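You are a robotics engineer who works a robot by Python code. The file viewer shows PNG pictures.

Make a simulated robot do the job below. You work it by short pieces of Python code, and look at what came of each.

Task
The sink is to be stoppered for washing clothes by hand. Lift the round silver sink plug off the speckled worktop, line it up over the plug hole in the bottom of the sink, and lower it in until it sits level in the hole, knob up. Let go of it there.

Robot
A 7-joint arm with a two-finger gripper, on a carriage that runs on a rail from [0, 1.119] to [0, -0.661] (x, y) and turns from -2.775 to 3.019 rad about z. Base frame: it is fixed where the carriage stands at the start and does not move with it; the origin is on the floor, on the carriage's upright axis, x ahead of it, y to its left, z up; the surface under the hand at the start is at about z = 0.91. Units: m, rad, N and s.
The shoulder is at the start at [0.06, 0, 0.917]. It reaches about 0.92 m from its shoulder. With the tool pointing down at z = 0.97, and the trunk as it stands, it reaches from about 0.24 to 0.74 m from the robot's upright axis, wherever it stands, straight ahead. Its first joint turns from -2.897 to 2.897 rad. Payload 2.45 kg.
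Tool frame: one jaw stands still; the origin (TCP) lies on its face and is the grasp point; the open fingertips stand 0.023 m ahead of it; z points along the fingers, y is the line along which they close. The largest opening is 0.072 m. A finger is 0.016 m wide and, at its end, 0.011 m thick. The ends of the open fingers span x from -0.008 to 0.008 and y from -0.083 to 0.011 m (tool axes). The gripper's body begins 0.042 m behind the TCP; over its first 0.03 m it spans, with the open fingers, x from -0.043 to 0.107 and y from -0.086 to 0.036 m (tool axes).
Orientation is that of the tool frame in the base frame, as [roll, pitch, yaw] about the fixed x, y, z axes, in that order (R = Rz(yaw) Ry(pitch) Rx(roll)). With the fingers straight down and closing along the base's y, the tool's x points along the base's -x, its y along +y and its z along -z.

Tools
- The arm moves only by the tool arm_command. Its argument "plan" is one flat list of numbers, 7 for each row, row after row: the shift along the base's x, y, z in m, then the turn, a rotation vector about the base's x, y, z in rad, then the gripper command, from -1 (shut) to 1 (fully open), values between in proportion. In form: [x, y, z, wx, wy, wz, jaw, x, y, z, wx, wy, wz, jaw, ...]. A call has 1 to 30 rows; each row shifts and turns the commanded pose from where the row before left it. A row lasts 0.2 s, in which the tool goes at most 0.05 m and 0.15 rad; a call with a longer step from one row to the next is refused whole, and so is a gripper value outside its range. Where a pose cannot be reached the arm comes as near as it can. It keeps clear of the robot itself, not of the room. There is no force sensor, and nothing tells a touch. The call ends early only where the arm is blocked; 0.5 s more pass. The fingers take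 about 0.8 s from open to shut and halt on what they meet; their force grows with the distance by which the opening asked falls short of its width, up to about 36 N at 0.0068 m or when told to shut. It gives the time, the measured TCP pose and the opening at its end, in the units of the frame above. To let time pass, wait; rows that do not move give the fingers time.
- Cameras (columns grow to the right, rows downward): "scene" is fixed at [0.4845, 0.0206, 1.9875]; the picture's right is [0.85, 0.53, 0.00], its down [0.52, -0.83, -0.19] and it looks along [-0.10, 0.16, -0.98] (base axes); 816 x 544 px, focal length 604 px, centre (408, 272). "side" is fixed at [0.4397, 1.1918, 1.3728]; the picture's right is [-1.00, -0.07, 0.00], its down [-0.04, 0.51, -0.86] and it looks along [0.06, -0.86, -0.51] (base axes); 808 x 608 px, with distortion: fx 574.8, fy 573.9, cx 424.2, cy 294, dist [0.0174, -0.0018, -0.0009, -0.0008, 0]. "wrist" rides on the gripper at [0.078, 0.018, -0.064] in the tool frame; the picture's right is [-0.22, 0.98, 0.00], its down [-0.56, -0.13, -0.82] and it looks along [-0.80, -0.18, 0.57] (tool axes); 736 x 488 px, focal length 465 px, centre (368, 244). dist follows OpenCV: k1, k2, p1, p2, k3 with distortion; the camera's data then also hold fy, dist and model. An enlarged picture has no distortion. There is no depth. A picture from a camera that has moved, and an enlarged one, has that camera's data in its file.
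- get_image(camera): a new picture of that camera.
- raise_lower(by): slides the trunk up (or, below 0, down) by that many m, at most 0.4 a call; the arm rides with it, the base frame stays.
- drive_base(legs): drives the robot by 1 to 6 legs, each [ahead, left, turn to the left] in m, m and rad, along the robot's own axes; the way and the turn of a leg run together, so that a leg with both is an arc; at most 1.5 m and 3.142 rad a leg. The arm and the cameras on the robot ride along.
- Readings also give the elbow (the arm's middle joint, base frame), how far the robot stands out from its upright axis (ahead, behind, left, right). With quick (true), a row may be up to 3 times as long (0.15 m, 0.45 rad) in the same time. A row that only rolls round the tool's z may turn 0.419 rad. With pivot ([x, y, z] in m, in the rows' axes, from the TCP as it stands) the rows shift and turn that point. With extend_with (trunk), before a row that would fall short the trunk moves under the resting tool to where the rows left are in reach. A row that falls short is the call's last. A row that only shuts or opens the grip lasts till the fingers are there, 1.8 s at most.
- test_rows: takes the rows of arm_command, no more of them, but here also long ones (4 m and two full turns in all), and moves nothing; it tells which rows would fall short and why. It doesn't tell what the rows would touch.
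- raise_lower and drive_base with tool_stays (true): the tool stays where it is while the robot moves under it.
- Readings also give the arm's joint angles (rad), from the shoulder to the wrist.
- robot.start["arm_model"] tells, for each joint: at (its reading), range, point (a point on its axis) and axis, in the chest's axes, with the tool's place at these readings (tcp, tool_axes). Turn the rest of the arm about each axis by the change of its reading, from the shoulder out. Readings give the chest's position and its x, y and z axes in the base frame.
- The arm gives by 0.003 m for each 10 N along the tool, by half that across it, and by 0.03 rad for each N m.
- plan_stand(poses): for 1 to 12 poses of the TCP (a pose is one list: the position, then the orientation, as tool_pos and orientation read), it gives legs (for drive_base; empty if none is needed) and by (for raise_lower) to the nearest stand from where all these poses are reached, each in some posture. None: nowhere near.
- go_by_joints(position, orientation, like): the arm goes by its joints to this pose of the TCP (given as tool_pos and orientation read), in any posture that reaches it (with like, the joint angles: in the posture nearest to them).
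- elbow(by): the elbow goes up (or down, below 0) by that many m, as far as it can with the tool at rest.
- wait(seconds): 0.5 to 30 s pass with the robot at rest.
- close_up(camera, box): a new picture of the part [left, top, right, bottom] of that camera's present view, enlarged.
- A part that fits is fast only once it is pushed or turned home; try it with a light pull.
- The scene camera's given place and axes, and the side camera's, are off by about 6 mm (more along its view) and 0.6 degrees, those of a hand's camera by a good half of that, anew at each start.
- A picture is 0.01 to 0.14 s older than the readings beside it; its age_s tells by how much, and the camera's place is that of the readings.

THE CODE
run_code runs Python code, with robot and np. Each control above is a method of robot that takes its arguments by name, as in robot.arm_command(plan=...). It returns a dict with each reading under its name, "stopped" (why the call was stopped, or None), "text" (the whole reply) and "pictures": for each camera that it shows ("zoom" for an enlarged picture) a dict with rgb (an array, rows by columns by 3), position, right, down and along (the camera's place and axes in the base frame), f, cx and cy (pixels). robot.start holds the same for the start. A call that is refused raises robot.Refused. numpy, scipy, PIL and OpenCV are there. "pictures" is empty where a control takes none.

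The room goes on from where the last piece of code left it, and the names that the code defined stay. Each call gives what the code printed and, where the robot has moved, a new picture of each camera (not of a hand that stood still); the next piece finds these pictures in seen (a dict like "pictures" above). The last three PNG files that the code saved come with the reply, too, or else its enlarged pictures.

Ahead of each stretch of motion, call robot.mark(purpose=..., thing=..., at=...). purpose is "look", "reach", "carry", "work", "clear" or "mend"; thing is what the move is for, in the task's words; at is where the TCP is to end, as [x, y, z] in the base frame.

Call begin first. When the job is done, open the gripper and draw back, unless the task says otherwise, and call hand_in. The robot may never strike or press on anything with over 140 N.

Request:
begin()

```text
The code runs in /workdir/runs/start0.
clock: 0.0
tool_pos: [0.3988, 0.0406, 1.191]
orientation: [-3.141, -0.001, 3.141]
width: 0.0721
joint angles: [-0.035, -0.047, 0.082, 1.585, -0.635, 1.958, -0.524]
elbow: [0.0795, 0.0041, 1.325]
trunk travel left (down, up): [-0.4, 0.19]
robot x, y, heading: [0.0045, 0.0004, -0.004]
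stands out: [0.461, 0.228, 1.329, 0.871]
chest position: [0.0006, 0.0003, 0.9173]
chest axes: [[1.0, 0.0, 0.0], [0.0, 1.0, 0.0], [0.0, 0.0, 1.0]]
at 0 s; pictures: scene, wrist, side
```

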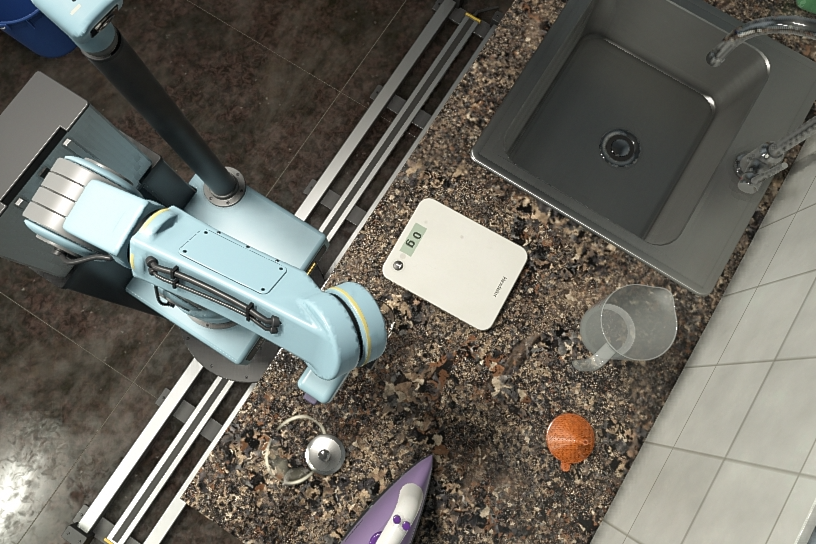

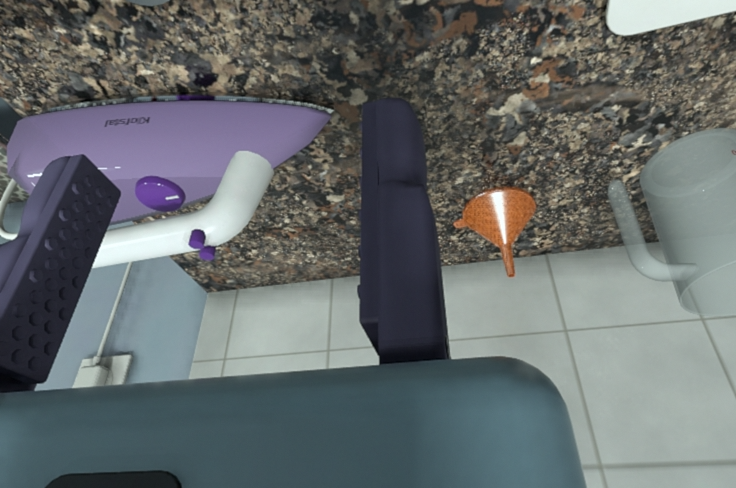

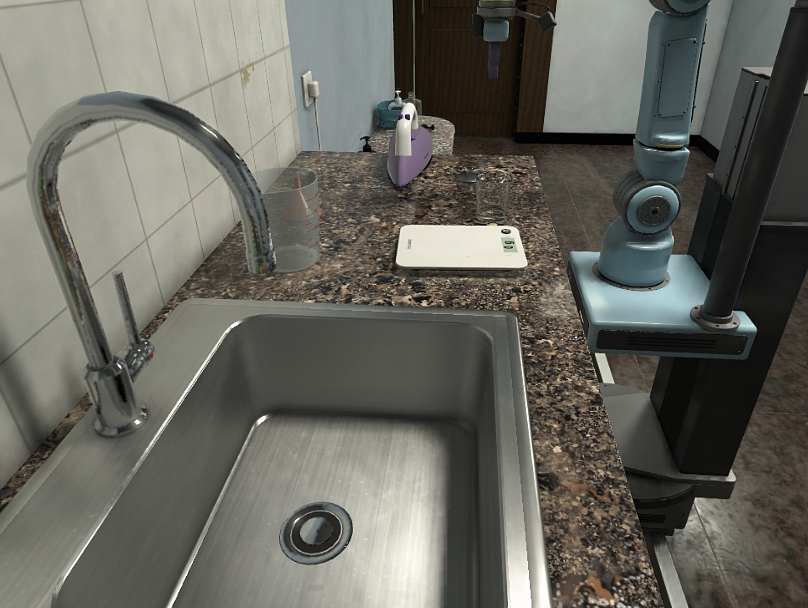

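```python
import pprint
s=robot.start
print(s.keys())
for k,p in s['pictures'].items():
    print(k,{a:(b if a!='rgb' else b.shape) for a,b in p.items()})
pprint.pprint(s['arm_model'])
from PIL import Image
def cu(cam,box,name):
    r=robot.close_up(camera=cam,box=box)
    p=r['pictures']['zoom']
    Image.fromarray(p['rgb']).save(name+'.png')
    print(name,{a:(b if a!='rgb' else b.shape) for a,b in p.items()})
    return p
z1=cu('scene',[250,400,386,490],'z1')
z2=cu('side',[420,140,540,230],'z2')
z3=cu('scene',[552,103,688,193],'z3')
```

```text
dict_keys(['stopped', 'text', 'clock', 'tool_pos', 'orientation', 'width', 'joint angles', 'elbow', 'trunk travel left (down, up)', 'robot x, y, heading', 'stands out', 'chest position', 'chest axes', 'pictures', 'arm_model'])
scene {'position': array([0.4845, 0.0206, 1.9875]), 'right': array([0.8492, 0.5281, 0.    ]), 'down': array([ 0.5184, -0.8335, -0.1911]), 'along': array([-0.1009,  0.1622, -0.9816]), 'f': 604.2, 'cx': 408.0, 'cy': 272.0, 'age_s': 0.072, 'rgb': (544, 816, 3)}
wrist {'position': array([0.3207, 0.0583, 1.2566]), 'right': array([2.158e-01, 9.765e-01, 2.000e-04]), 'down': array([ 0.5601, -0.124 ,  0.8191]), 'along': array([ 0.7998, -0.1767, -0.5736]), 'f': 464.9, 'cx': 368.0, 'cy': 244.0, 'age_s': 0.097, 'rgb': (488, 736, 3)}
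side {'position': array([0.4397, 1.1918, 1.3728]), 'right': array([-0.9973, -0.0728,  0.    ]), 'down': array([-0.0371,  0.5089, -0.86  ]), 'along': array([ 0.0626, -0.8578, -0.5102]), 'f': 574.8, 'cx': 424.2, 'cy': 294.0, 'fy': 573.9, 'dist': array([ 0.0174, -0.0018, -0.0009, -0.0008,  0.    ]), 'model': 'radial', 'age_s': 0.099, 'rgb': (608, 808, 3)}
{'at': [-0.03456, -0.04695, 0.08203, 1.58389, -0.636, 1.95878, -0.52325],
 'axis': [[0.0, 0.0, -1.0],
          [-0.0345, 0.9994, 0.0],
          [-0.0468, -0.0016, 0.9989],
          [-0.1162, 0.9932, -0.0039],
          [0.9927, 0.1162, 0.0336],
          [0.4329, 0.75, -0.5],
          [0.0001, 0.0002, -1.0]],
 'point': [[0.06, 0.0, -0.1684],
           [0.06, 0.0, 0.0],
           [0.0543, -0.0002, 0.1216],
           [0.079, 0.0038, 0.4072],
           [0.1806, 0.0159, 0.449],
           [0.3994, 0.0415, 0.4564],
           [0.3994, 0.0415, 0.3864]],
 'range': [[-2.86234, 2.86234],
           [-1.46608, 2.05949],
           [-2.56563, 2.56563],
           [0.03491, 2.56563],
           [-2.86234, 2.86234],
           [-2.86234, 2.86234],
           [-3.00197, 3.00197]],
 'slides': [False, False, False, False, False, False, False],
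 'tcp': [0.3994, 0.0415, 0.2748],
 'tool_axes': [[-1.0, 0.0003, -0.0001],
               [0.0003, 1.0, 0.0002],
               [0.0001, 0.0002, -1.0]]}
z1 {'position': array([0.4845, 0.0206, 1.9875]), 'right': array([0.8492, 0.5281, 0.    ]), 'down': array([ 0.5184, -0.8335, -0.1911]), 'along': array([-0.1009,  0.1622, -0.9816]), 'f': 3625.0, 'cx': 948.0, 'cy': -766.0, 'age_s': 0.072, 'rgb': (544, 816, 3)}
z2 {'position': array([0.4397, 1.1918, 1.3728]), 'right': array([-0.9973, -0.0728,  0.    ]), 'down': array([-0.0371,  0.5089, -0.86  ]), 'along': array([ 0.0626, -0.8578, -0.5102]), 'f': 3874.1, 'cx': 28.0, 'cy': 1039.0, 'age_s': 0.099, 'rgb': (609, 808, 3)}
z3 {'position': array([0.4845, 0.0206, 1.9875]), 'right': array([0.8492, 0.5281, 0.    ]), 'down': array([ 0.5184, -0.8335, -0.1911]), 'along': array([-0.1009,  0.1622, -0.9816]), 'f': 3625.0, 'cx': -864.0, 'cy': 1016.0, 'age_s': 0.072, 'rgb': (544, 816, 3)}
at 0 s; pictures: z1.png, z2.png, z3.png
```

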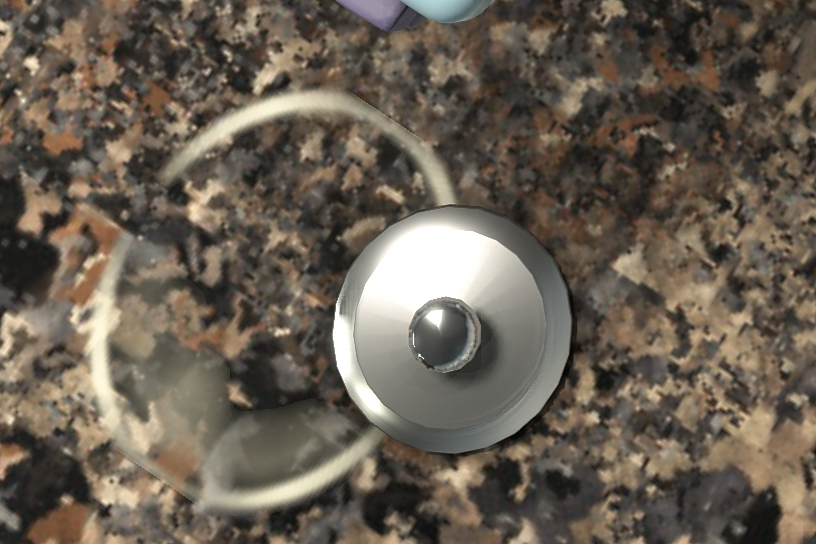

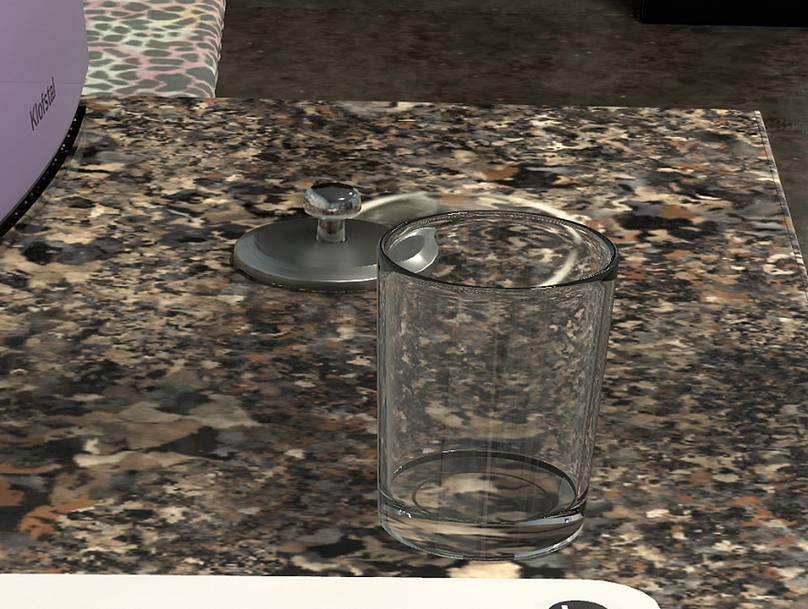

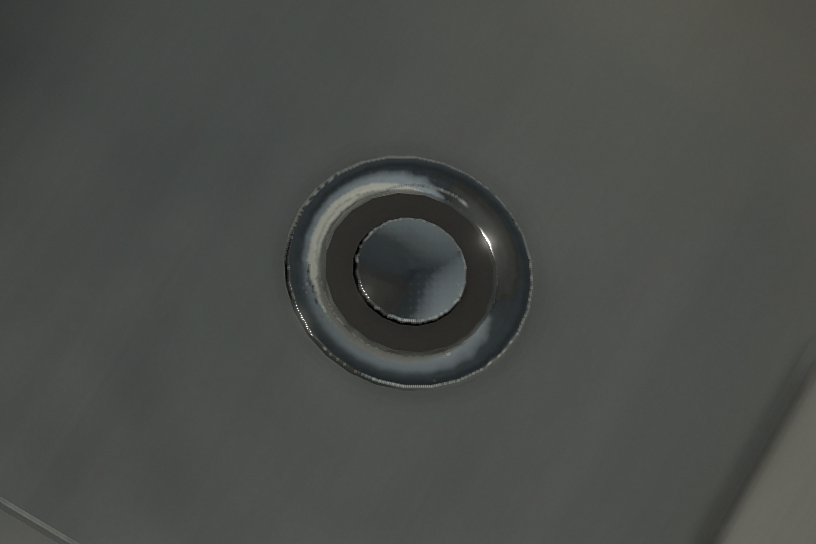

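```python
z4=cu('side',[250,485,385,586],'z4')
z5=cu('side',[446,158,490,191],'z5')
def ray(p,u,v):
    if 'dist' in p and p['dist'] is not None:
        import cv2
        K=np.array([[p['f'],0,p['cx']],[0,p.get('fy',p['f']),p['cy']],[0,0,1]])
        x,y=cv2.undistortPoints(np.array([[[u,v]]],float),K,np.array(p['dist']))[0,0]
    else:
        x=(u-p['cx'])/p['f']; y=(v-p['cy'])/p['f']
    d=np.array(p['along'])+x*np.array(p['right'])+y*np.array(p['down'])
    return np.array(p['position']),d/np.linalg.norm(d)
def onz(p,u,v,z):
    o,d=ray(p,u,v); return o+d*(z-o[2])/d[2]
def tri(*rs):
    A=np.zeros((3,3));b=np.zeros(3)
    for o,d in rs:
        M=np.eye(3)-np.outer(d,d);A+=M;b+=M@o
    X=np.linalg.solve(A,b)
    return X,[np.linalg.norm(np.cross(X-o,d)) for o,d in rs]
def proj(p,X):
    d=np.array(X)-p['position']
    z=d@p['along']
    return np.array([p['cx']+p['f']*(d@p['right'])/z,p['cy']+p['f']*(d@p['down'])/z])
np.set_printoptions(precision=4,suppress=True)
print('knob',tri(ray(z1,444,335),ray(z2,332,200)))
print('disc',tri(ray(z1,453,329),ray(z2,335,254)))
print('glass base',onz(z2,482,520,0.91), 'rim', onz(z2,498,248,1.0))
```

```text
z4 {'position': array([0.4397, 1.1918, 1.3728]), 'right': array([-0.9973, -0.0728,  0.    ]), 'down': array([-0.0371,  0.5089, -0.86  ]), 'along': array([ 0.0626, -0.8578, -0.5102]), 'f': 3450.8, 'cx': 1041.6, 'cy': -1143.2, 'age_s': 0.099, 'rgb': (609, 808, 3)}
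z5 {'position': array([0.4397, 1.1918, 1.3728]), 'right': array([-0.9973, -0.0728,  0.    ]), 'down': array([-0.0371,  0.5089, -0.86  ]), 'along': array([ 0.0626, -0.8578, -0.5102]), 'f': 8824.3, 'cx': -268.1, 'cy': 2139.2, 'age_s': 0.099, 'rgb': (609, 808, 3)}
knob (array([ 0.4255, -0.1469,  0.9277]), [np.float64(0.0037164552671713484), np.float64(0.0037164552671712483)])
disc (array([ 0.4246, -0.1473,  0.9076]), [np.float64(0.0027370898805615584), np.float64(0.002737089880561502)])
glass base [0.3819 0.0969 0.91  ] rim [0.3831 0.1105 1.    ]
at 0 s; pictures: z4.png, z5.png
```

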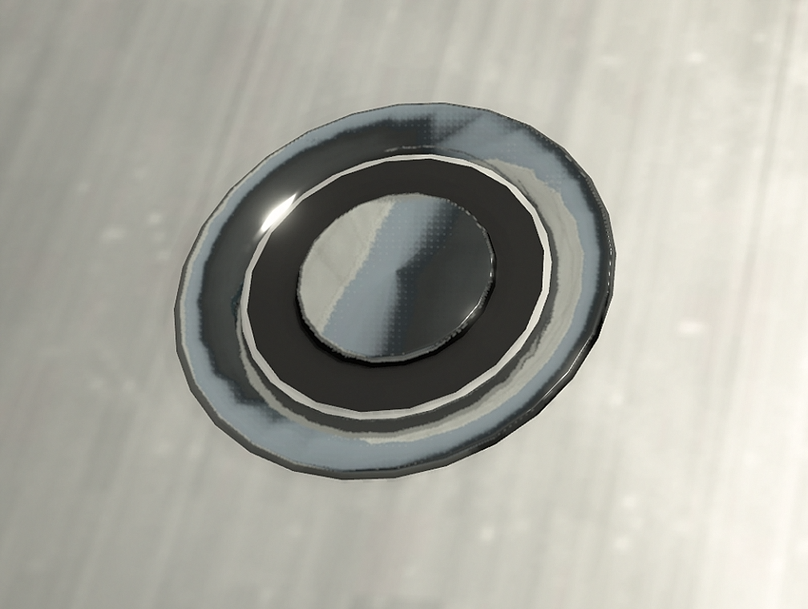

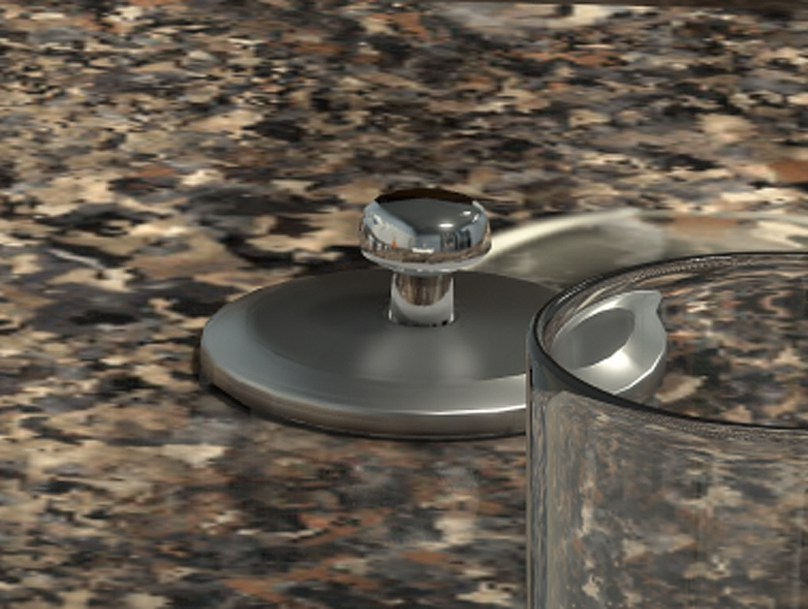

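```python
H,e=tri(ray(z3,409,271),ray(z4,395,289));print('hole',H,e)
H2,e=tri(ray(z3,411,269),ray(z4,397,277));print('hole cap',H2,e)
for nm,p,pts in [('outer scene',z3,[(285,268),(532,280),(405,156),(415,387)]),('dark scene',z3,[(326,270),(496,275),(408,193),(412,353)]),('cap',z3,[(356,268),(466,272),(410,218),(412,322)]),
   ('outer side',z4,[(175,320),(615,255),(430,103),(360,478)]),('dark side',z4,[(247,305),(544,265),(420,159),(375,412)])]:
    P=np.array([onz(p,u,v,H[2]) for u,v in pts]);c=P.mean(0);print(nm,c,np.linalg.norm(P-c,axis=1))
sc=s['pictures']['scene'];sd=s['pictures']['side']
for nm,a,b in [('sink corner near robot',(473,155),(517,314)),('sink corner wall',(708,294),(186,299)),('spout',(714,60),(262,268)),('tap base',(752,175),(120,420)),('worktop corner',(182,498),(534,156)),('iron tip',(433,456),(402,187)),('scale btn',(398,265),(506,231))]:
    print(nm,tri(ray(sc,*a),ray(sd,*b)))
# plug profile
for nm,u,v in [('knob top',425,200),('knob wide',425,240),('knob bottom',425,262),('stem base',421,318),('disc rim L',200,355)]:
    o,d=ray(z5,u,v); t=(-0.147-o[1])/d[1]; print(nm,o+t*d)
for a in [(520,160),(600,35),(715,100),(640,235)]:
    print(a,onz(sc,*a,H[2]))
for a in [(496,152),(655,245),(770,60),(583,20)]:
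    print(a,onz(sc,*a,0.912))
```

```text
hole [0.6106 0.7177 0.7234] [np.float64(0.004330735067698996), np.float64(0.004330735067699205)]
hole cap [0.6103 0.717  0.7265] [np.float64(0.0040660604925028725), np.float64(0.004066060492503008)]
outer scene [0.6066 0.7163 0.7234] [0.0459 0.0453 0.046  0.0447]
dark scene [0.607  0.7165 0.7234] [0.0312 0.0316 0.0314 0.0315]
cap [0.6067 0.7175 0.7234] [0.0203 0.0203 0.0205 0.0204]
outer side [0.6149 0.7165 0.7234] [0.0472 0.0472 0.0479 0.0462]
dark side [0.6149 0.7162 0.7234] [0.0321 0.0316 0.0323 0.0313]
sink corner near robot (array([0.3561, 0.4563, 0.9061]), [np.float64(0.0025180718994819123), np.float64(0.0025180718994819227)])
sink corner wall (array([0.8603, 0.4532, 0.9071]), [np.float64(0.004539914329295324), np.float64(0.004539914329295459)])
spout (array([0.6285, 0.7143, 1.1106]), [np.float64(0.0027836246054261356), np.float64(0.002783624605426173)])
tap base (array([0.8317, 0.7078, 0.8952]), [np.float64(0.003330357795760227), np.float64(0.003330357795760306)])
worktop corner (array([ 0.2555, -0.3359,  0.906 ]), [np.float64(0.001670364943385632), np.float64(0.0016703649433856922)])
iron tip (array([ 0.5803, -0.0513,  0.9146]), [np.float64(0.0007312246171533833), np.float64(0.0007312246171531971)])
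scale btn (array([0.3561, 0.1973, 0.9255]), [np.float64(0.002707513311680086), np.float64(0.0027075133116800276)])
knob top [ 0.4293 -0.147   0.9319]
knob wide [ 0.429  -0.147   0.9255]
knob bottom [ 0.4289 -0.147   0.922 ]
stem base [ 0.4292 -0.147   0.9129]
disc rim L [ 0.4636 -0.147   0.906 ]
(520, 160) [0.4316 0.5745 0.7234]
(600, 35) [0.4366 0.9366 0.7234]
(715, 100) [0.734  0.9311 0.7234]
(640, 235) [0.7366 0.5628 0.7234]
(496, 152) [0.3931 0.4818 0.912 ]
(655, 245) [0.7311 0.4797 0.912 ]
(770, 60) [0.7503 0.9274 0.912 ]
(583, 20) [0.3997 0.811  0.912 ]
at 0 s; pictures: none, as the robot has not moved
```

```python
z6=cu('side',[430,0,570,105],'z6')
z7=cu('scene',[660,0,816,200],'z7')
z8=cu('side',[0,70,400,450],'z8')
for q in [(0,0,0),(0,0,0.023),(0.008,0.011,0.023),(-0.008,0.011,0.023),(0.008,-0.083,0.023),(-0.008,-0.083,0.023)]:
    X=np.array(s['tool_pos'])+np.array([-q[0],q[1],-q[2]])
    print(q,proj(z6,X),proj(s['pictures']['wrist'],X))
```

```text
z6 {'position': array([0.4397, 1.1918, 1.3728]), 'right': array([-0.9973, -0.0728,  0.    ]), 'down': array([-0.0371,  0.5089, -0.86  ]), 'along': array([ 0.0626, -0.8578, -0.5102]), 'f': 3326.9, 'cx': -33.9, 'cy': 1697.6, 'age_s': 0.099, 'rgb': (609, 808, 3)}
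z7 {'position': array([0.4845, 0.0206, 1.9875]), 'right': array([0.8492, 0.5281, 0.    ]), 'down': array([ 0.5184, -0.8335, -0.1911]), 'along': array([-0.1009,  0.1622, -0.9816]), 'f': 1643.3, 'cx': -293.8, 'cy': 739.8, 'age_s': 0.072, 'rgb': (544, 816, 3)}
z8 {'position': array([0.4397, 1.1918, 1.3728]), 'right': array([-0.9973, -0.0728,  0.    ]), 'down': array([-0.0371,  0.5089, -0.86  ]), 'along': array([ 0.0626, -0.8578, -0.5102]), 'f': 922.5, 'cx': 675.6, 'cy': 358.5, 'age_s': 0.099, 'rgb': (609, 808, 3)}
(0, 0, 0) [350.7377 376.4008] [366.0039 208.8945]
(0, 0, 0.023) [346.5947 451.0361] [366.2117 137.6374]
(0.008, 0.011, 0.023) [372.2178 457.7286] [404.8549 104.2839]
(-0.008, 0.011, 0.023) [322.7094 457.0502] [414.2336 153.5458]
(0.008, -0.083, 0.023) [363.6153 406.7231] [ 57.6816 166.3588]
(-0.008, -0.083, 0.023) [317.5525 406.1358] [ 98.2431 203.8908]
at 0 s; pictures: z6.png, z7.png, z8.png
```

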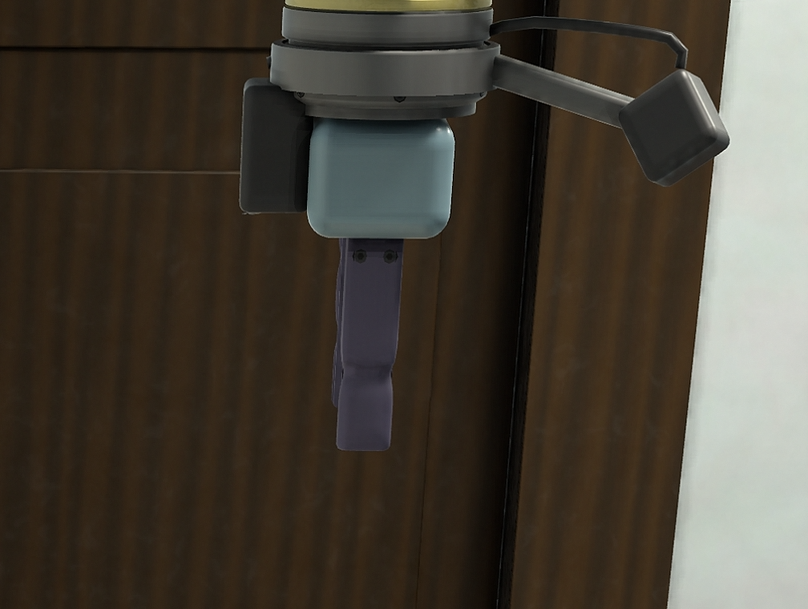

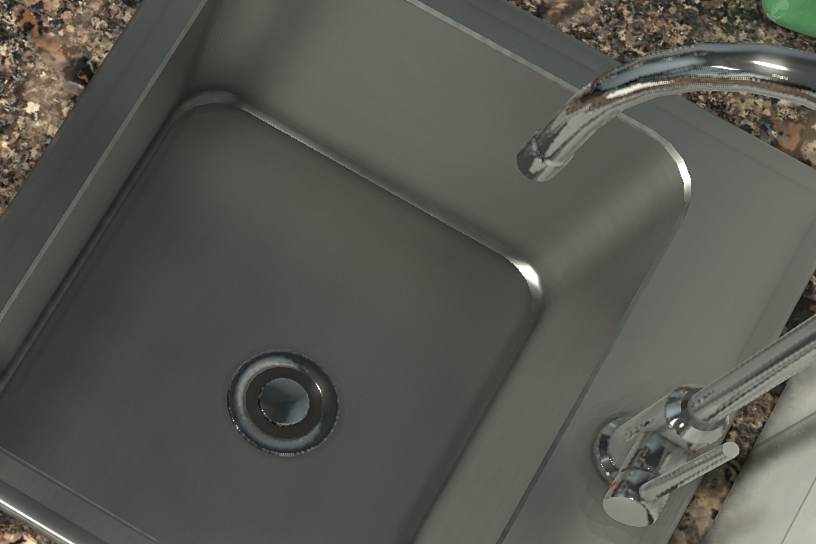

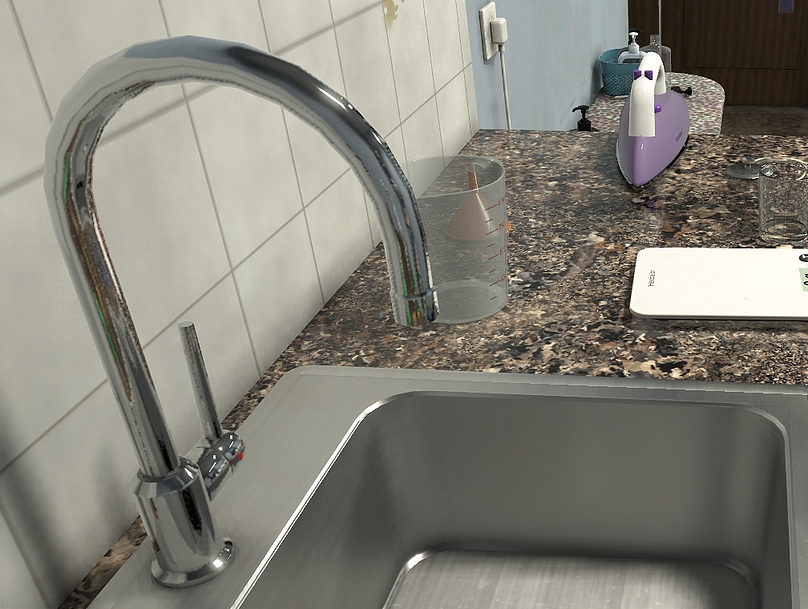

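```python
from scipy.spatial.transform import Rotation as Rot
def jaw(w): return float(np.clip(2*w/0.072-1,-1,1))
def path_rows(pts,j0,j1=None,vmax=0.04,rot=None,n=None,smooth=0):
    pts=np.array(pts,float)
    # densify and round corners
    seg=np.linalg.norm(np.diff(pts,axis=0),axis=1);S=np.r_[0,np.cumsum(seg)]
    ss=np.linspace(0,S[-1],400);P=np.stack([np.interp(ss,S,pts[:,i]) for i in range(3)],1)
    if smooth>0:
        k=max(1,int(smooth/S[-1]*400))
        for _ in range(2):
            Q=np.vstack([2*P[0]-P[k:0:-1],P,2*P[-1]-P[-2:-k-2:-1]])
            P=np.stack([np.convolve(Q[:,i],np.ones(2*k+1)/(2*k+1),'valid') for i in range(3)],1)
    S=np.r_[0,np.cumsum(np.linalg.norm(np.diff(P,axis=0),axis=1))]
    if n is None: n=max(2,int(np.ceil(S[-1]/vmax*1.35)))
    t=(np.arange(n)+0.5)/n; v=np.minimum(1,np.minimum(t,1-t)/0.25); u=np.r_[0,np.cumsum(v)]/v.sum()
    W=np.stack([np.interp(u*S[-1],S,P[:,i]) for i in range(3)],1)
    rot=np.zeros(3) if rot is None else np.array(rot)
    j1=j0 if j1 is None else j1
    rows=[]
    for i in range(n):
        rows+=list(W[i+1]-W[i])+list(rot*(u[i+1]-u[i]))+[j0+(j1-j0)*min(1,(i+1)/max(1,n*0.7))]
    return [float(x) for x in rows],W
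def show(r):
    for k in ['stopped','clock','tool_pos','orientation','width','joint angles','elbow','robot x, y, heading','chest position']: print(k,r.get(k))
cur=np.array(s['tool_pos'])
tgt=np.array([0.397,-0.127,0.982])
rows,W=path_rows([cur,tgt],1.0,jaw(0.05),vmax=0.045)
print(robot.test_rows(plan=rows)['text'])
robot.mark(purpose='reach',thing='sink plug',at=[0.427,-0.134,0.939])
r=robot.arm_command(plan=rows);show(r)
```

```text
every row is in reach
stopped None
clock 2.3
tool_pos [0.3964, -0.1267, 0.984]
orientation [-3.139, 0.0, -3.14]
width 0.0503
joint angles [0.199, 0.082, -0.173, 2.094, -0.291, 1.131, -0.688]
elbow [0.1271, -0.0219, 1.3183]
robot x, y, heading [0.0045, 0.0004, -0.004]
chest position [0.0006, 0.0003, 0.9173]
at 2 s; pictures: scene, wrist, side
```

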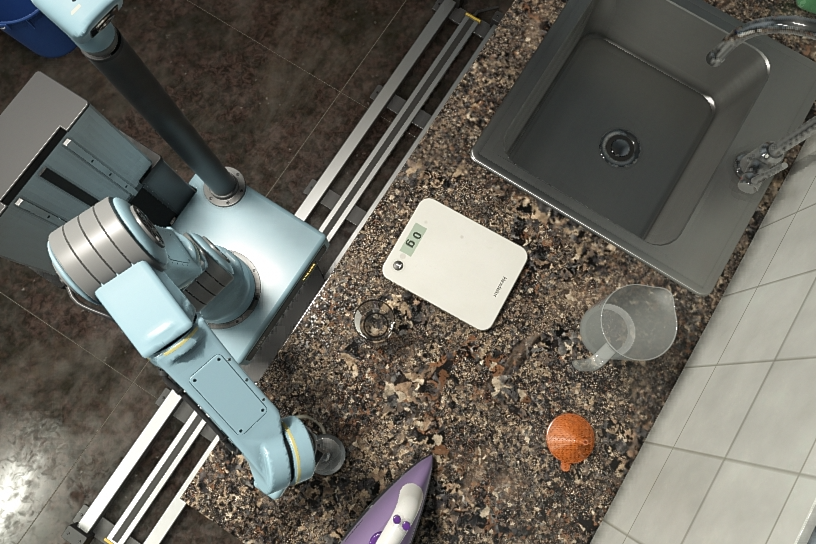

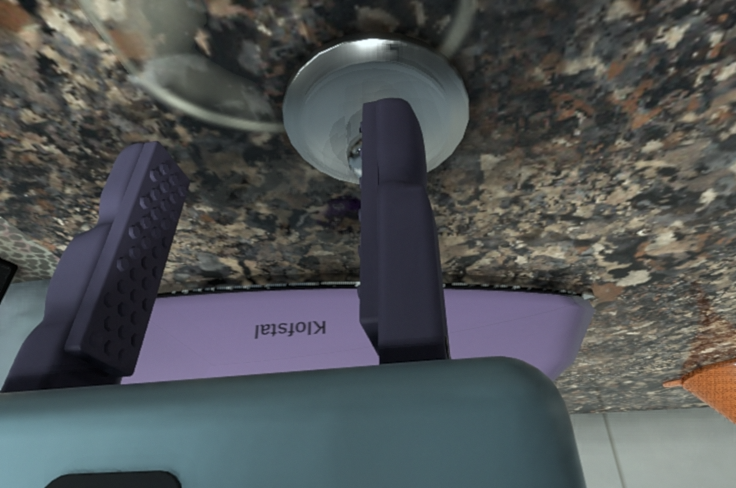

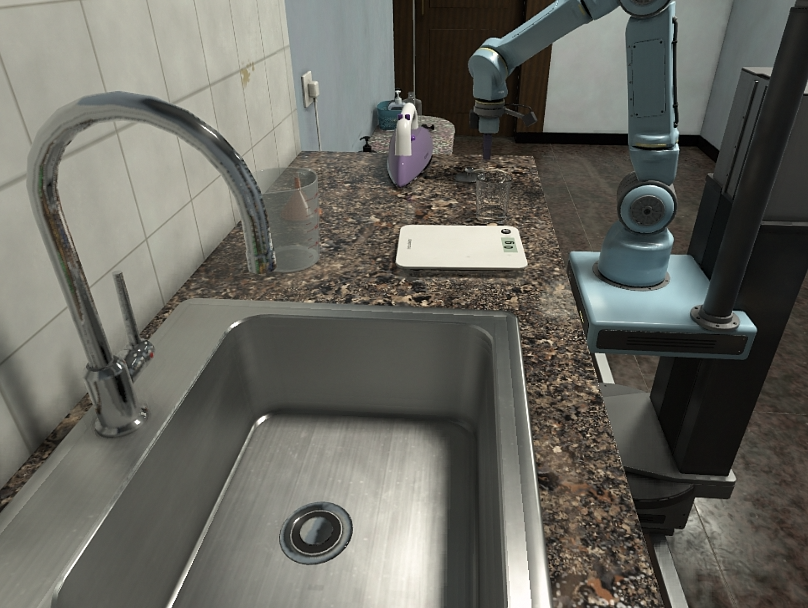

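```python
r1=r
w1=cu('wrist',[255,25,500,190],'w1')
a1=cu('side',[430,105,550,195],'a1')
w1b=cu('wrist',[90,80,450,400],'w1b')
R=Rot.from_euler('xyz',r['orientation']).as_matrix();T=np.array(r['tool_pos'])
for q in [(0,0,0.023),(0.008,0.011,0.023),(-0.008,0.011,0.023),(0.008,0,0.023),(-0.008,0,0.023),(0.008,-0.0503,0.023),(-0.008,-0.0503,0.023),(0.008,-0.0613,0.023)]:
    X=T+R@np.array(q)
    print(q,proj(a1,X),proj(w1,X),proj(w1b,X))
```

```text
w1 {'position': array([ 0.3184, -0.1093,  1.0485]), 'right': array([ 0.216 ,  0.9764, -0.0017]), 'down': array([ 0.5574, -0.1219,  0.8213]), 'along': array([ 0.8016, -0.1784, -0.5706]), 'f': 1374.9, 'cx': 339.9, 'cy': 647.7, 'age_s': 0.093, 'rgb': (488, 736, 3)}
a1 {'position': array([0.4397, 1.1918, 1.3728]), 'right': array([-0.9973, -0.0728,  0.    ]), 'down': array([-0.0371,  0.5089, -0.86  ]), 'along': array([ 0.0626, -0.8578, -0.5102]), 'f': 3876.8, 'cx': -39.5, 'cy': 1275.1, 'age_s': 0.095, 'rgb': (609, 808, 3)}
w1b {'position': array([ 0.3184, -0.1093,  1.0485]), 'right': array([ 0.216 ,  0.9764, -0.0017]), 'down': array([ 0.5574, -0.1219,  0.8213]), 'along': array([ 0.8016, -0.1784, -0.5706]), 'f': 708.9, 'cx': 517.5, 'cy': 250.1, 'age_s': 0.093, 'rgb': (488, 736, 3)}
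(0, 0, 0.023) [363.6157 361.9525] [339.2955 335.3078] [517.1883  89.0302]
(0.008, 0.011, 0.023) [387.6219 372.3953] [454.6331 236.1164] [576.6565  37.887 ]
(-0.008, 0.011, 0.023) [340.7727 371.3674] [482.2529 382.2163] [590.8973 113.2163]
(0.008, 0, 0.023) [386.8837 362.4594] [317.338  260.8148] [505.867   50.6215]
(-0.008, 0, 0.023) [340.3647 361.446 ] [358.945  401.9709] [527.3196 123.4018]
(0.008, -0.0503, 0.023) [383.6365 318.7525] [-252.4164  363.3096] [212.101 103.468]
(-0.008, -0.0503, 0.023) [338.57   317.8017] [-157.8702  484.7674] [260.8491 166.0918]
(0.008, -0.0613, 0.023) [382.9532 309.5553] [-365.6803  383.6849] [153.702  113.9735]
at 2 s; pictures: w1.png, a1.png, w1b.png
```

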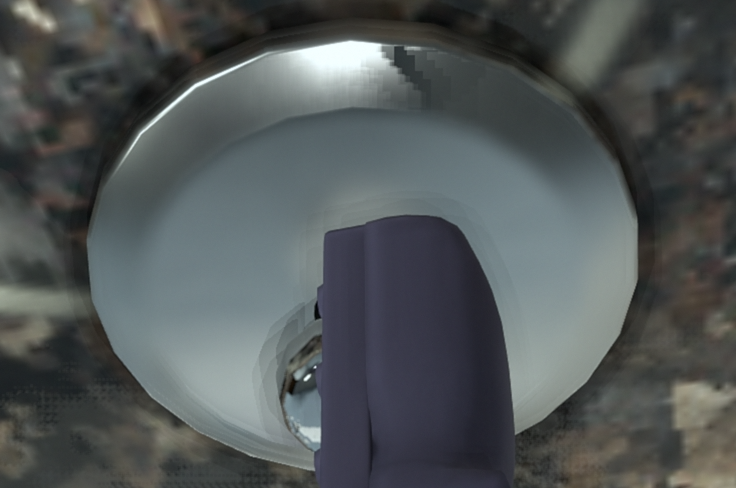

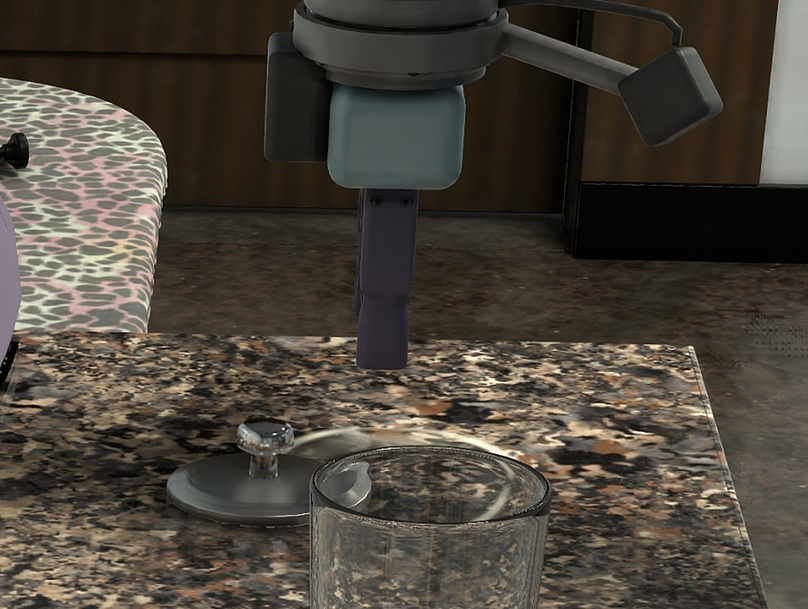

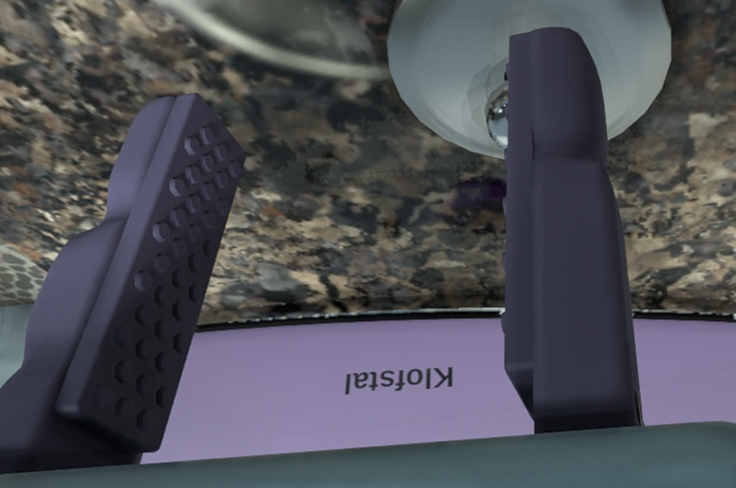

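```python
import cv2
def projN(p,X):
    d=X-p['position'];z=d@p['along'];x=(d@p['right'])/z;y=(d@p['down'])/z
    if p.get('dist') is not None:
        k1,k2,p1,p2,k3=p['dist'];r2=x*x+y*y;f=1+k1*r2+k2*r2**2+k3*r2**3
        x,y=x*f+2*p1*x*y+p2*(r2+2*x*x),y*f+p1*(r2+2*y*y)+2*p2*x*y
    return np.stack([p['cx']+p['f']*x,p['cy']+p.get('fy',p['f'])*y],-1)
def ortho(p,x0,x1,y0,y1,z,res):
    xs=np.arange(x0,x1,res);ys=np.arange(y0,y1,res)
    X=np.stack(list(np.meshgrid(xs,ys))+[np.full((len(ys),len(xs)),z)],-1)
    uv=projN(p,X).astype(np.float32)-0.5
    return cv2.remap(p['rgb'],uv[...,0],uv[...,1],cv2.INTER_CUBIC,borderValue=0)
W0=s['pictures']['wrist'];W1=seen['wrist'];SC1=seen['scene'];SD1=seen['side']
def cuq(cam,box): return robot.close_up(camera=cam,box=box)['pictures']['zoom']
scA=cuq('scene',[330,290,630,490]);scB=cuq('scene',[230,380,470,540])
sdA=cuq('side',[300,140,560,335])
ims=[ortho(p,0.25,0.95,-0.35,0.45,0.906,0.0015) for p in (scA,sdA,W0,W1)]
Image.fromarray(np.vstack([np.hstack(ims[:2]),np.hstack(ims[2:])])).save('o.png')
```

```text
at 2 s; pictures: o.png
```

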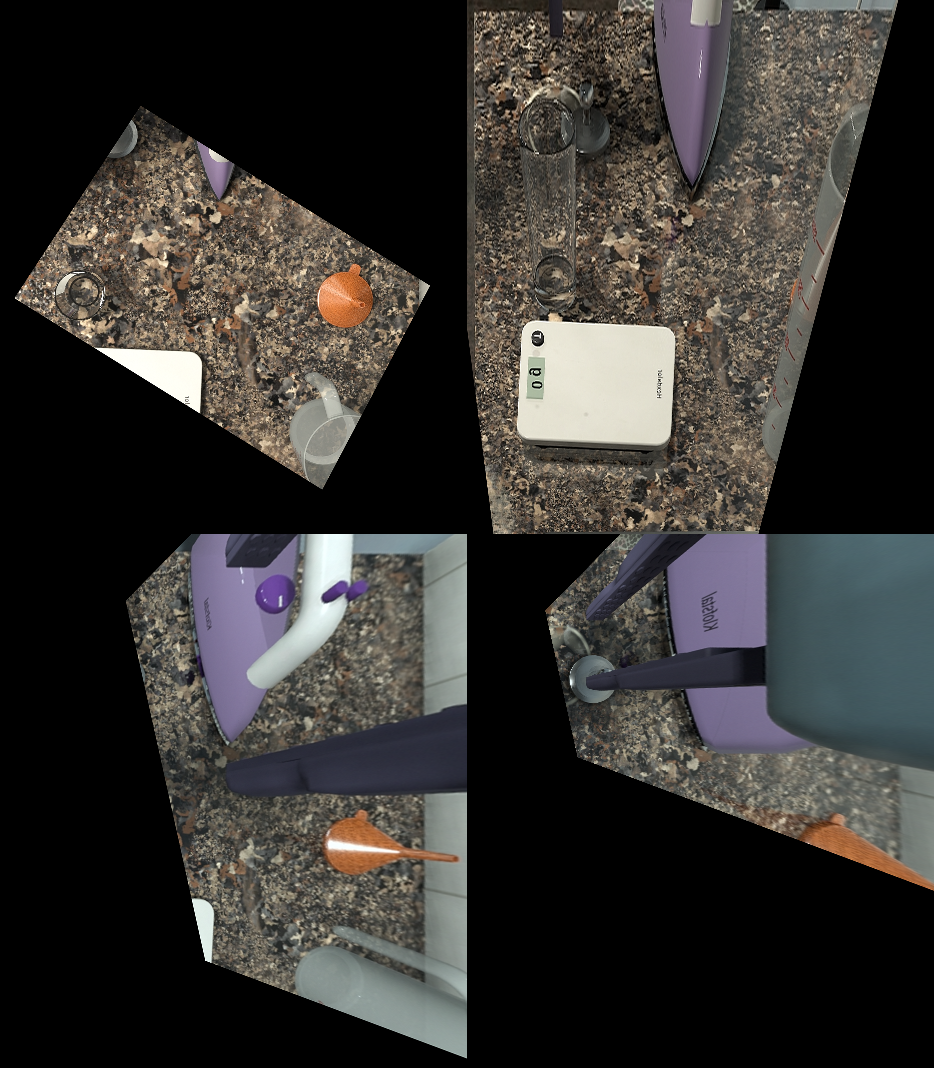

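```python
from scipy.optimize import least_squares
scC=cuq('scene',[400,0,816,300]);scD=cuq('scene',[480,200,720,360]);sdB=cuq('side',[480,280,690,608]);sdC=cuq('side',[150,220,450,330])
def gray(a):
    g=cv2.cvtColor(a,cv2.COLOR_RGB2GRAY).astype(np.float32)
    g=cv2.GaussianBlur(g,(0,0),1.2)
    return g-cv2.GaussianBlur(g,(0,0),8)
def match(pa,pb,x0,x1,y0,y1,z=0.906,res=0.001,h=18,sr=22,step=22,th=0.72):
    A=ortho(pa,x0,x1,y0,y1,z,res);B=ortho(pb,x0,x1,y0,y1,z,res)
    ga,gb=gray(A),gray(B);out=[]
    for i in range(h+sr,A.shape[0]-h-sr,step):
        for j in range(h+sr,A.shape[1]-h-sr,step):
            if (A[i-h:i+h+1,j-h:j+h+1].sum(-1)==0).mean()>0.01: continue
            t=ga[i-h:i+h+1,j-h:j+h+1]
            if t.std()<6: continue
            c=cv2.matchTemplate(gb[i-h-sr:i+h+sr+1,j-h-sr:j+h+sr+1],t,cv2.TM_CCOEFF_NORMED)
            _,m,_,(u,v)=cv2.minMaxLoc(c)
            if m<th or min(u,v)==0 or max(u,v)==2*sr: continue
            du=0.5*(c[v,u-1]-c[v,u+1])/(c[v,u-1]-2*m+c[v,u+1]);dv=0.5*(c[v-1,u]-c[v+1,u])/(c[v-1,u]-2*m+c[v+1,u])
            Xa=np.array([x0+j*res,y0+i*res,z]);Xb=Xa+np.array([u+du-sr,v+dv-sr,0])*res
            out.append((Xa,Xb))
    return out
M=[]
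for na,pa,nb,pb,box in [('sc',scA,'sd',sdA,(0.25,0.95,-0.35,0.47)),('sc',scB,'sd',sdA,(0.25,0.95,-0.35,0.47)),('sc',scD,'sd',sdC,(0.5,0.95,0.1,0.47)),('sc',scC,'sd',sdB,(0.2,0.4,0.3,1.0)),
    ('sc',scA,'w',W0,(0.4,0.95,-0.35,0.47)),('sc',scB,'w',W0,(0.4,0.95,-0.35,0.47)),('sc',scB,'w',W1,(0.3,0.65,-0.35,0.1)),('sc',z1,'w',W1,(0.3,0.65,-0.35,0.1)),('sc',scA,'w',W1,(0.3,0.75,-0.25,0.1))]:
    m=match(pa,pb,*box,h=14 if pb is W1 else 18,step=12 if pb is W1 else 22)
    if m:
        d=np.array([b-a for a,b in m]);print(na,nb,len(m),np.median(d,0),d.std(0))
    M+=[(na,pa,nb,pb,a,b) for a,b in m]
print(len(M))
```

```text
sc sd 192 [0.0074 0.0042 0.    ] [0.0024 0.0032 0.    ]
sc sd 84 [0.0076 0.004  0.    ] [0.0023 0.0032 0.    ]
sc sd 90 [0.0069 0.0061 0.    ] [0.0028 0.0027 0.    ]
sc sd 70 [0.0014 0.0059 0.    ] [0.004  0.0024 0.    ]
sc w 172 [0.0078 0.0169 0.    ] [0.0057 0.0069 0.    ]
sc w 55 [0.0088 0.0148 0.    ] [0.0048 0.0042 0.    ]
sc w 226 [0.0141 0.0165 0.    ] [0.0102 0.0094 0.    ]
sc w 61 [0.0132 0.0162 0.    ] [0.0118 0.0097 0.    ]
sc w 232 [0.0145 0.0175 0.    ] [0.0099 0.0093 0.    ]
1182
at 2 s; pictures: 020_zoom.png, 021_zoom.png, 022_zoom.png
```

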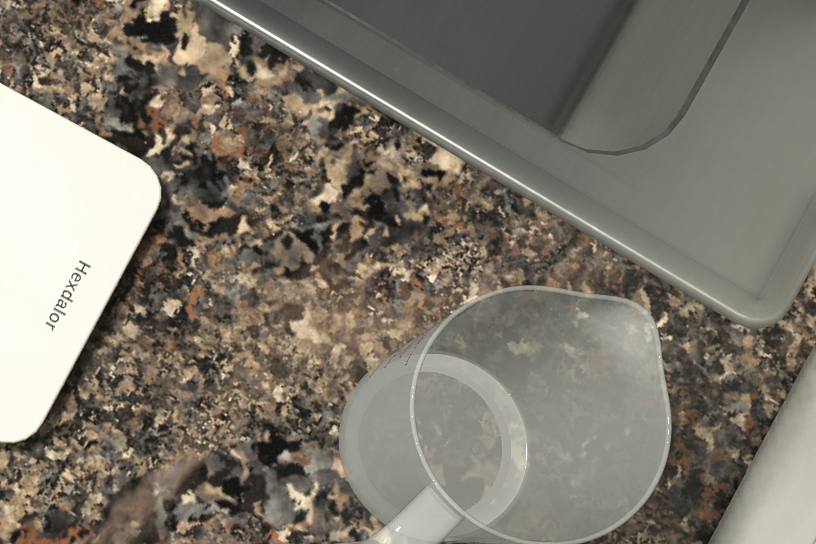

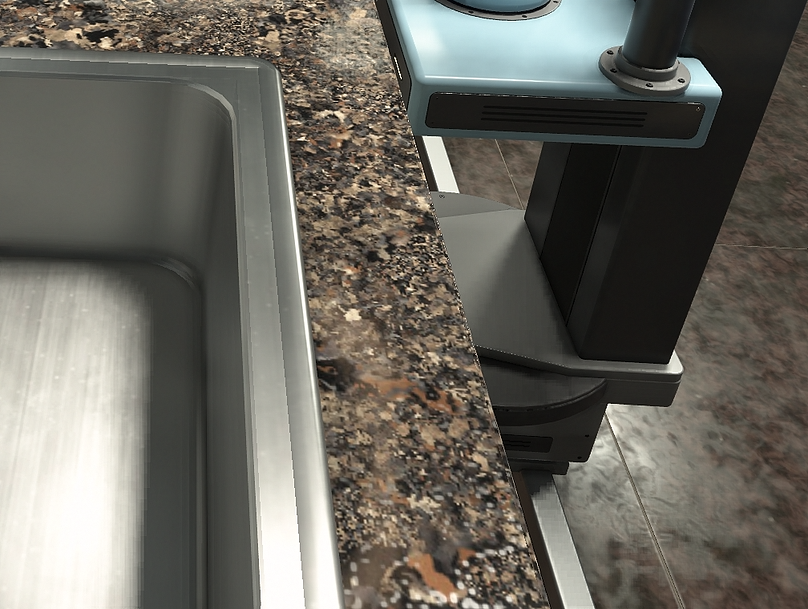

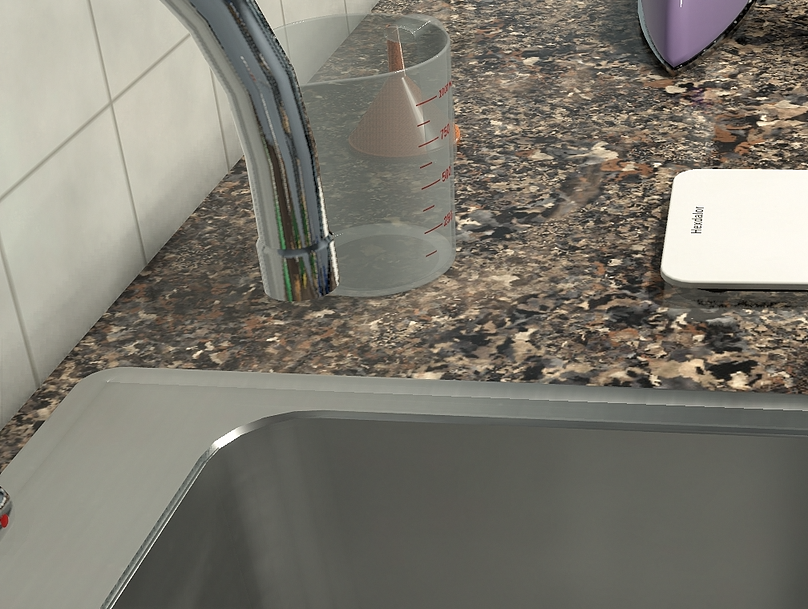

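```python
def corr(p,kind,prm):
    k={'sc':0,'sd':6,'w':12}[kind];t=prm[k:k+3];w=prm[k+3:k+6]
    C=np.stack([p['right'],p['down'],p['along']],1)
    U,_,Vt=np.linalg.svd(C);C=U@Vt
    C2=C@Rot.from_rotvec(w).as_matrix()
    q=dict(p);q['position']=p['position']+C@t;q['right'],q['down'],q['along']=C2.T
    return q
def nrm(p,X):
    d=X-p['position'];z=d@p['along'];return np.stack([(d@p['right'])/z,(d@p['down'])/z],-1)
def back(p,xy,z):
    d=p['along']+xy[...,:1]*p['right']+xy[...,1:]*p['down'];return p['position']+d*((z-p['position'][2])/d[...,2:3])
groups={}
for na,pa,nb,pb,a,b in M: groups.setdefault((id(pa),id(pb)),[na,pa,nb,pb,[],[]]);g=groups[(id(pa),id(pb))];g[4].append(a);g[5].append(b)
G=[]
for na,pa,nb,pb,a,b in groups.values():
    a=np.array(a);b=np.array(b);d=b-a;ok=np.linalg.norm(d-np.median(d,0),axis=1)<0.009
    G.append((na,pa,nb,pb,nrm(pa,a[ok]),nrm(pb,b[ok])))
T0=np.array(s['tool_pos']);R0=Rot.from_euler('xyz',s['orientation']).as_matrix()
known=[('sd',z6,T0+R0@[0,0.0095,0.023],(363,450),2),('sd',a1,T+R@[0,0.0095,0.023],(382,369),2),
       ('w',w1b,T+R@[0.008,0.001,0.023],(510,35),4),('w',w1b,T+R@[0.008,-0.0513,0.023],(197,93),4),('w',w1b,T+R@[-0.008,-0.0513,0.023],(246,153),4)]
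pairs=[(('sc',z3,409,271),('sd',z4,395,289)),(('sc',z1,444,335),('sd',z2,332,200))]
def res(prm,verbose=False):
    out=[];zw=prm[18]
    for na,pa,nb,pb,a,b in G:
        d=(back(corr(pa,na,prm),a,zw)-back(corr(pb,nb,prm),b,zw))[:,:2]
        if verbose: print(na,nb,len(d),np.median(d,0),np.median(abs(d),0))
        out.append((d/0.001/np.sqrt(max(1,len(d)/25))).ravel())
    for k,p,X,uv,sg in known:
        e=proj(corr(p,k,prm),X)-uv;out.append(e/sg)
        if verbose: print(k,e)
    for A,B in pairs:
        X,e=tri(ray(corr(A[1],A[0],prm),*A[2:]),ray(corr(B[1],B[0],prm),*B[2:]));out.append([e[0]/0.0005])
        if verbose: print(X,e)
    sg=np.r_[[.005,.005,.009],[.008]*3,[.005,.005,.009],[.008]*3,[.0025,.0025,.004],[.005]*3]
    out.append(prm[:18]/sg)
    return np.concatenate(out)
x0=np.zeros(19);x0[18]=0.906
sol=least_squares(res,x0,loss='soft_l1',x_scale=0.005);prm=sol.x
print(prm[:6],prm[6:12],prm[12:18],prm[18]);res(prm,True)
print(np.sqrt(np.diag(np.linalg.inv(sol.jac.T@sol.jac))))
```

```text
[-0.0002 -0.0027  0.0068  0.0019  0.0125 -0.0161] [ 0.004   0.0021  0.0082  0.0023 -0.0059 -0.0045] [ 0.0001  0.0006  0.0039 -0.0044  0.0012 -0.0036] 0.9094904900240323
sc sd 186 [-0. -0.] [0.     0.0001]
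sc sd 80 [ 0. -0.] [0. 0.]
sc sd 87 [-0. -0.] [0.     0.0001]
sc sd 67 [0. 0.] [0.0001 0.0001]
sc w 151 [ 0.0002 -0.0001] [0.0002 0.0002]
sc w 51 [0.0001 0.0002] [0.0001 0.0002]
sc w 185 [0.0001 0.0001] [0.0001 0.0002]
sc w 45 [ 0. -0.] [0.0001 0.0001]
sc w 185 [-0.0001  0.0001] [0.0001 0.0002]
sd [-0.0593  0.2023]
sd [-0.2805  0.5133]
w [ 1.198  -0.4183]
w [-2.4032 -1.7302]
w [0.4539 3.8511]
[0.6086 0.7264 0.739 ] [np.float64(0.00019790283244021346), np.float64(0.00019790283244036657)]
[ 0.4351 -0.1323  0.9318] [np.float64(6.466960733919105e-05), np.float64(6.466960733918421e-05)]
[0.0023 0.0017 0.0012 0.0014 0.0022 0.002  0.0026 0.0007 0.0018 0.0004
 0.0018 0.0012 0.0005 0.0004 0.0006 0.0009 0.002  0.0011 0.0005]
at 2 s; pictures: none, as the robot has not moved
```

```python
from PIL import ImageDraw
z1c=corr(z1,'sc',prm);z5c=corr(z5,'sd',prm);w1c=corr(w1,'w',prm)
def circ(c,r,z,n=72):
    t=np.linspace(0,2*np.pi,n);return np.stack([c[0]+r*np.cos(t),c[1]+r*np.sin(t),np.full(n,z)],1)
def fitcirc(obs,x0):
    def f(x):
        return np.concatenate([np.linalg.norm(np.array([onz(p,u,v,x[2]) for u,v in pts])[:,:2]-x[:2],axis=1)-x[3] for p,pts in obs])
    so=least_squares(f,x0,x_scale=0.001);return so.x,so.fun
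disc_w=[(87,240),(92,295),(128,366),(188,425),(253,457),(555,408),(606,350),(636,280),(638,222),(617,160),(580,108),(510,60),(100,185),(135,130),(200,80)]
disc_s=[(334,330),(572,322),(452,205),(455,453),(372,240),(535,238),(540,412),(368,418)]
print(fitcirc([(w1c,disc_w),(z1c,disc_s)],[0.435,-0.132,0.914,0.034]))
inner_s=[(355,325),(543,328),(448,226),(450,429)]
print(fitcirc([(w1c,[(355,108),(260,130),(470,125),(180,185)]),(z1c,inner_s)],[0.435,-0.132,0.918,0.027]))
def draw(p,cs,name):
    im=Image.fromarray(p['rgb']).copy();d=ImageDraw.Draw(im)
    for C,col in cs:
        for u,v in projN(p,C): d.ellipse([u-1,v-1,u+1,v+1],fill=col)
    im.save(name+'.png')
c=[0.4351,-0.1323]
cs=[(circ(c,0.034,0.9145),'red'),(circ(c,0.034,0.9095),'yellow'),(circ(c,0.027,0.918),'cyan'),(circ(c,0.005,0.918,24),'cyan'),(circ(c,0.0102,0.929,36),'lime'),(circ(c,0.008,0.935,24),'magenta')]
draw(z5c,cs,'d1');draw(w1c,cs,'d2');draw(z1c,cs,'d3')
```

```text
(array([ 0.4353, -0.1323,  0.9129,  0.0339]), array([ 0.0001,  0.    , -0.0002,  0.0003,  0.0006, -0.0001, -0.0004,
       -0.0001,  0.0001,  0.0002,  0.0005,  0.0005,  0.0002,  0.0001,
       -0.0003, -0.0004, -0.0001, -0.0001, -0.0001, -0.0002, -0.0003,
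        0.    , -0.0004]))
(array([ 0.4344, -0.1319,  0.917 ,  0.027 ]), array([-0.0001, -0.0001,  0.0002,  0.0001, -0.0005, -0.0006,  0.0005,
        0.0006]))
at 2 s; pictures: d1.png, d2.png, d3.png
```

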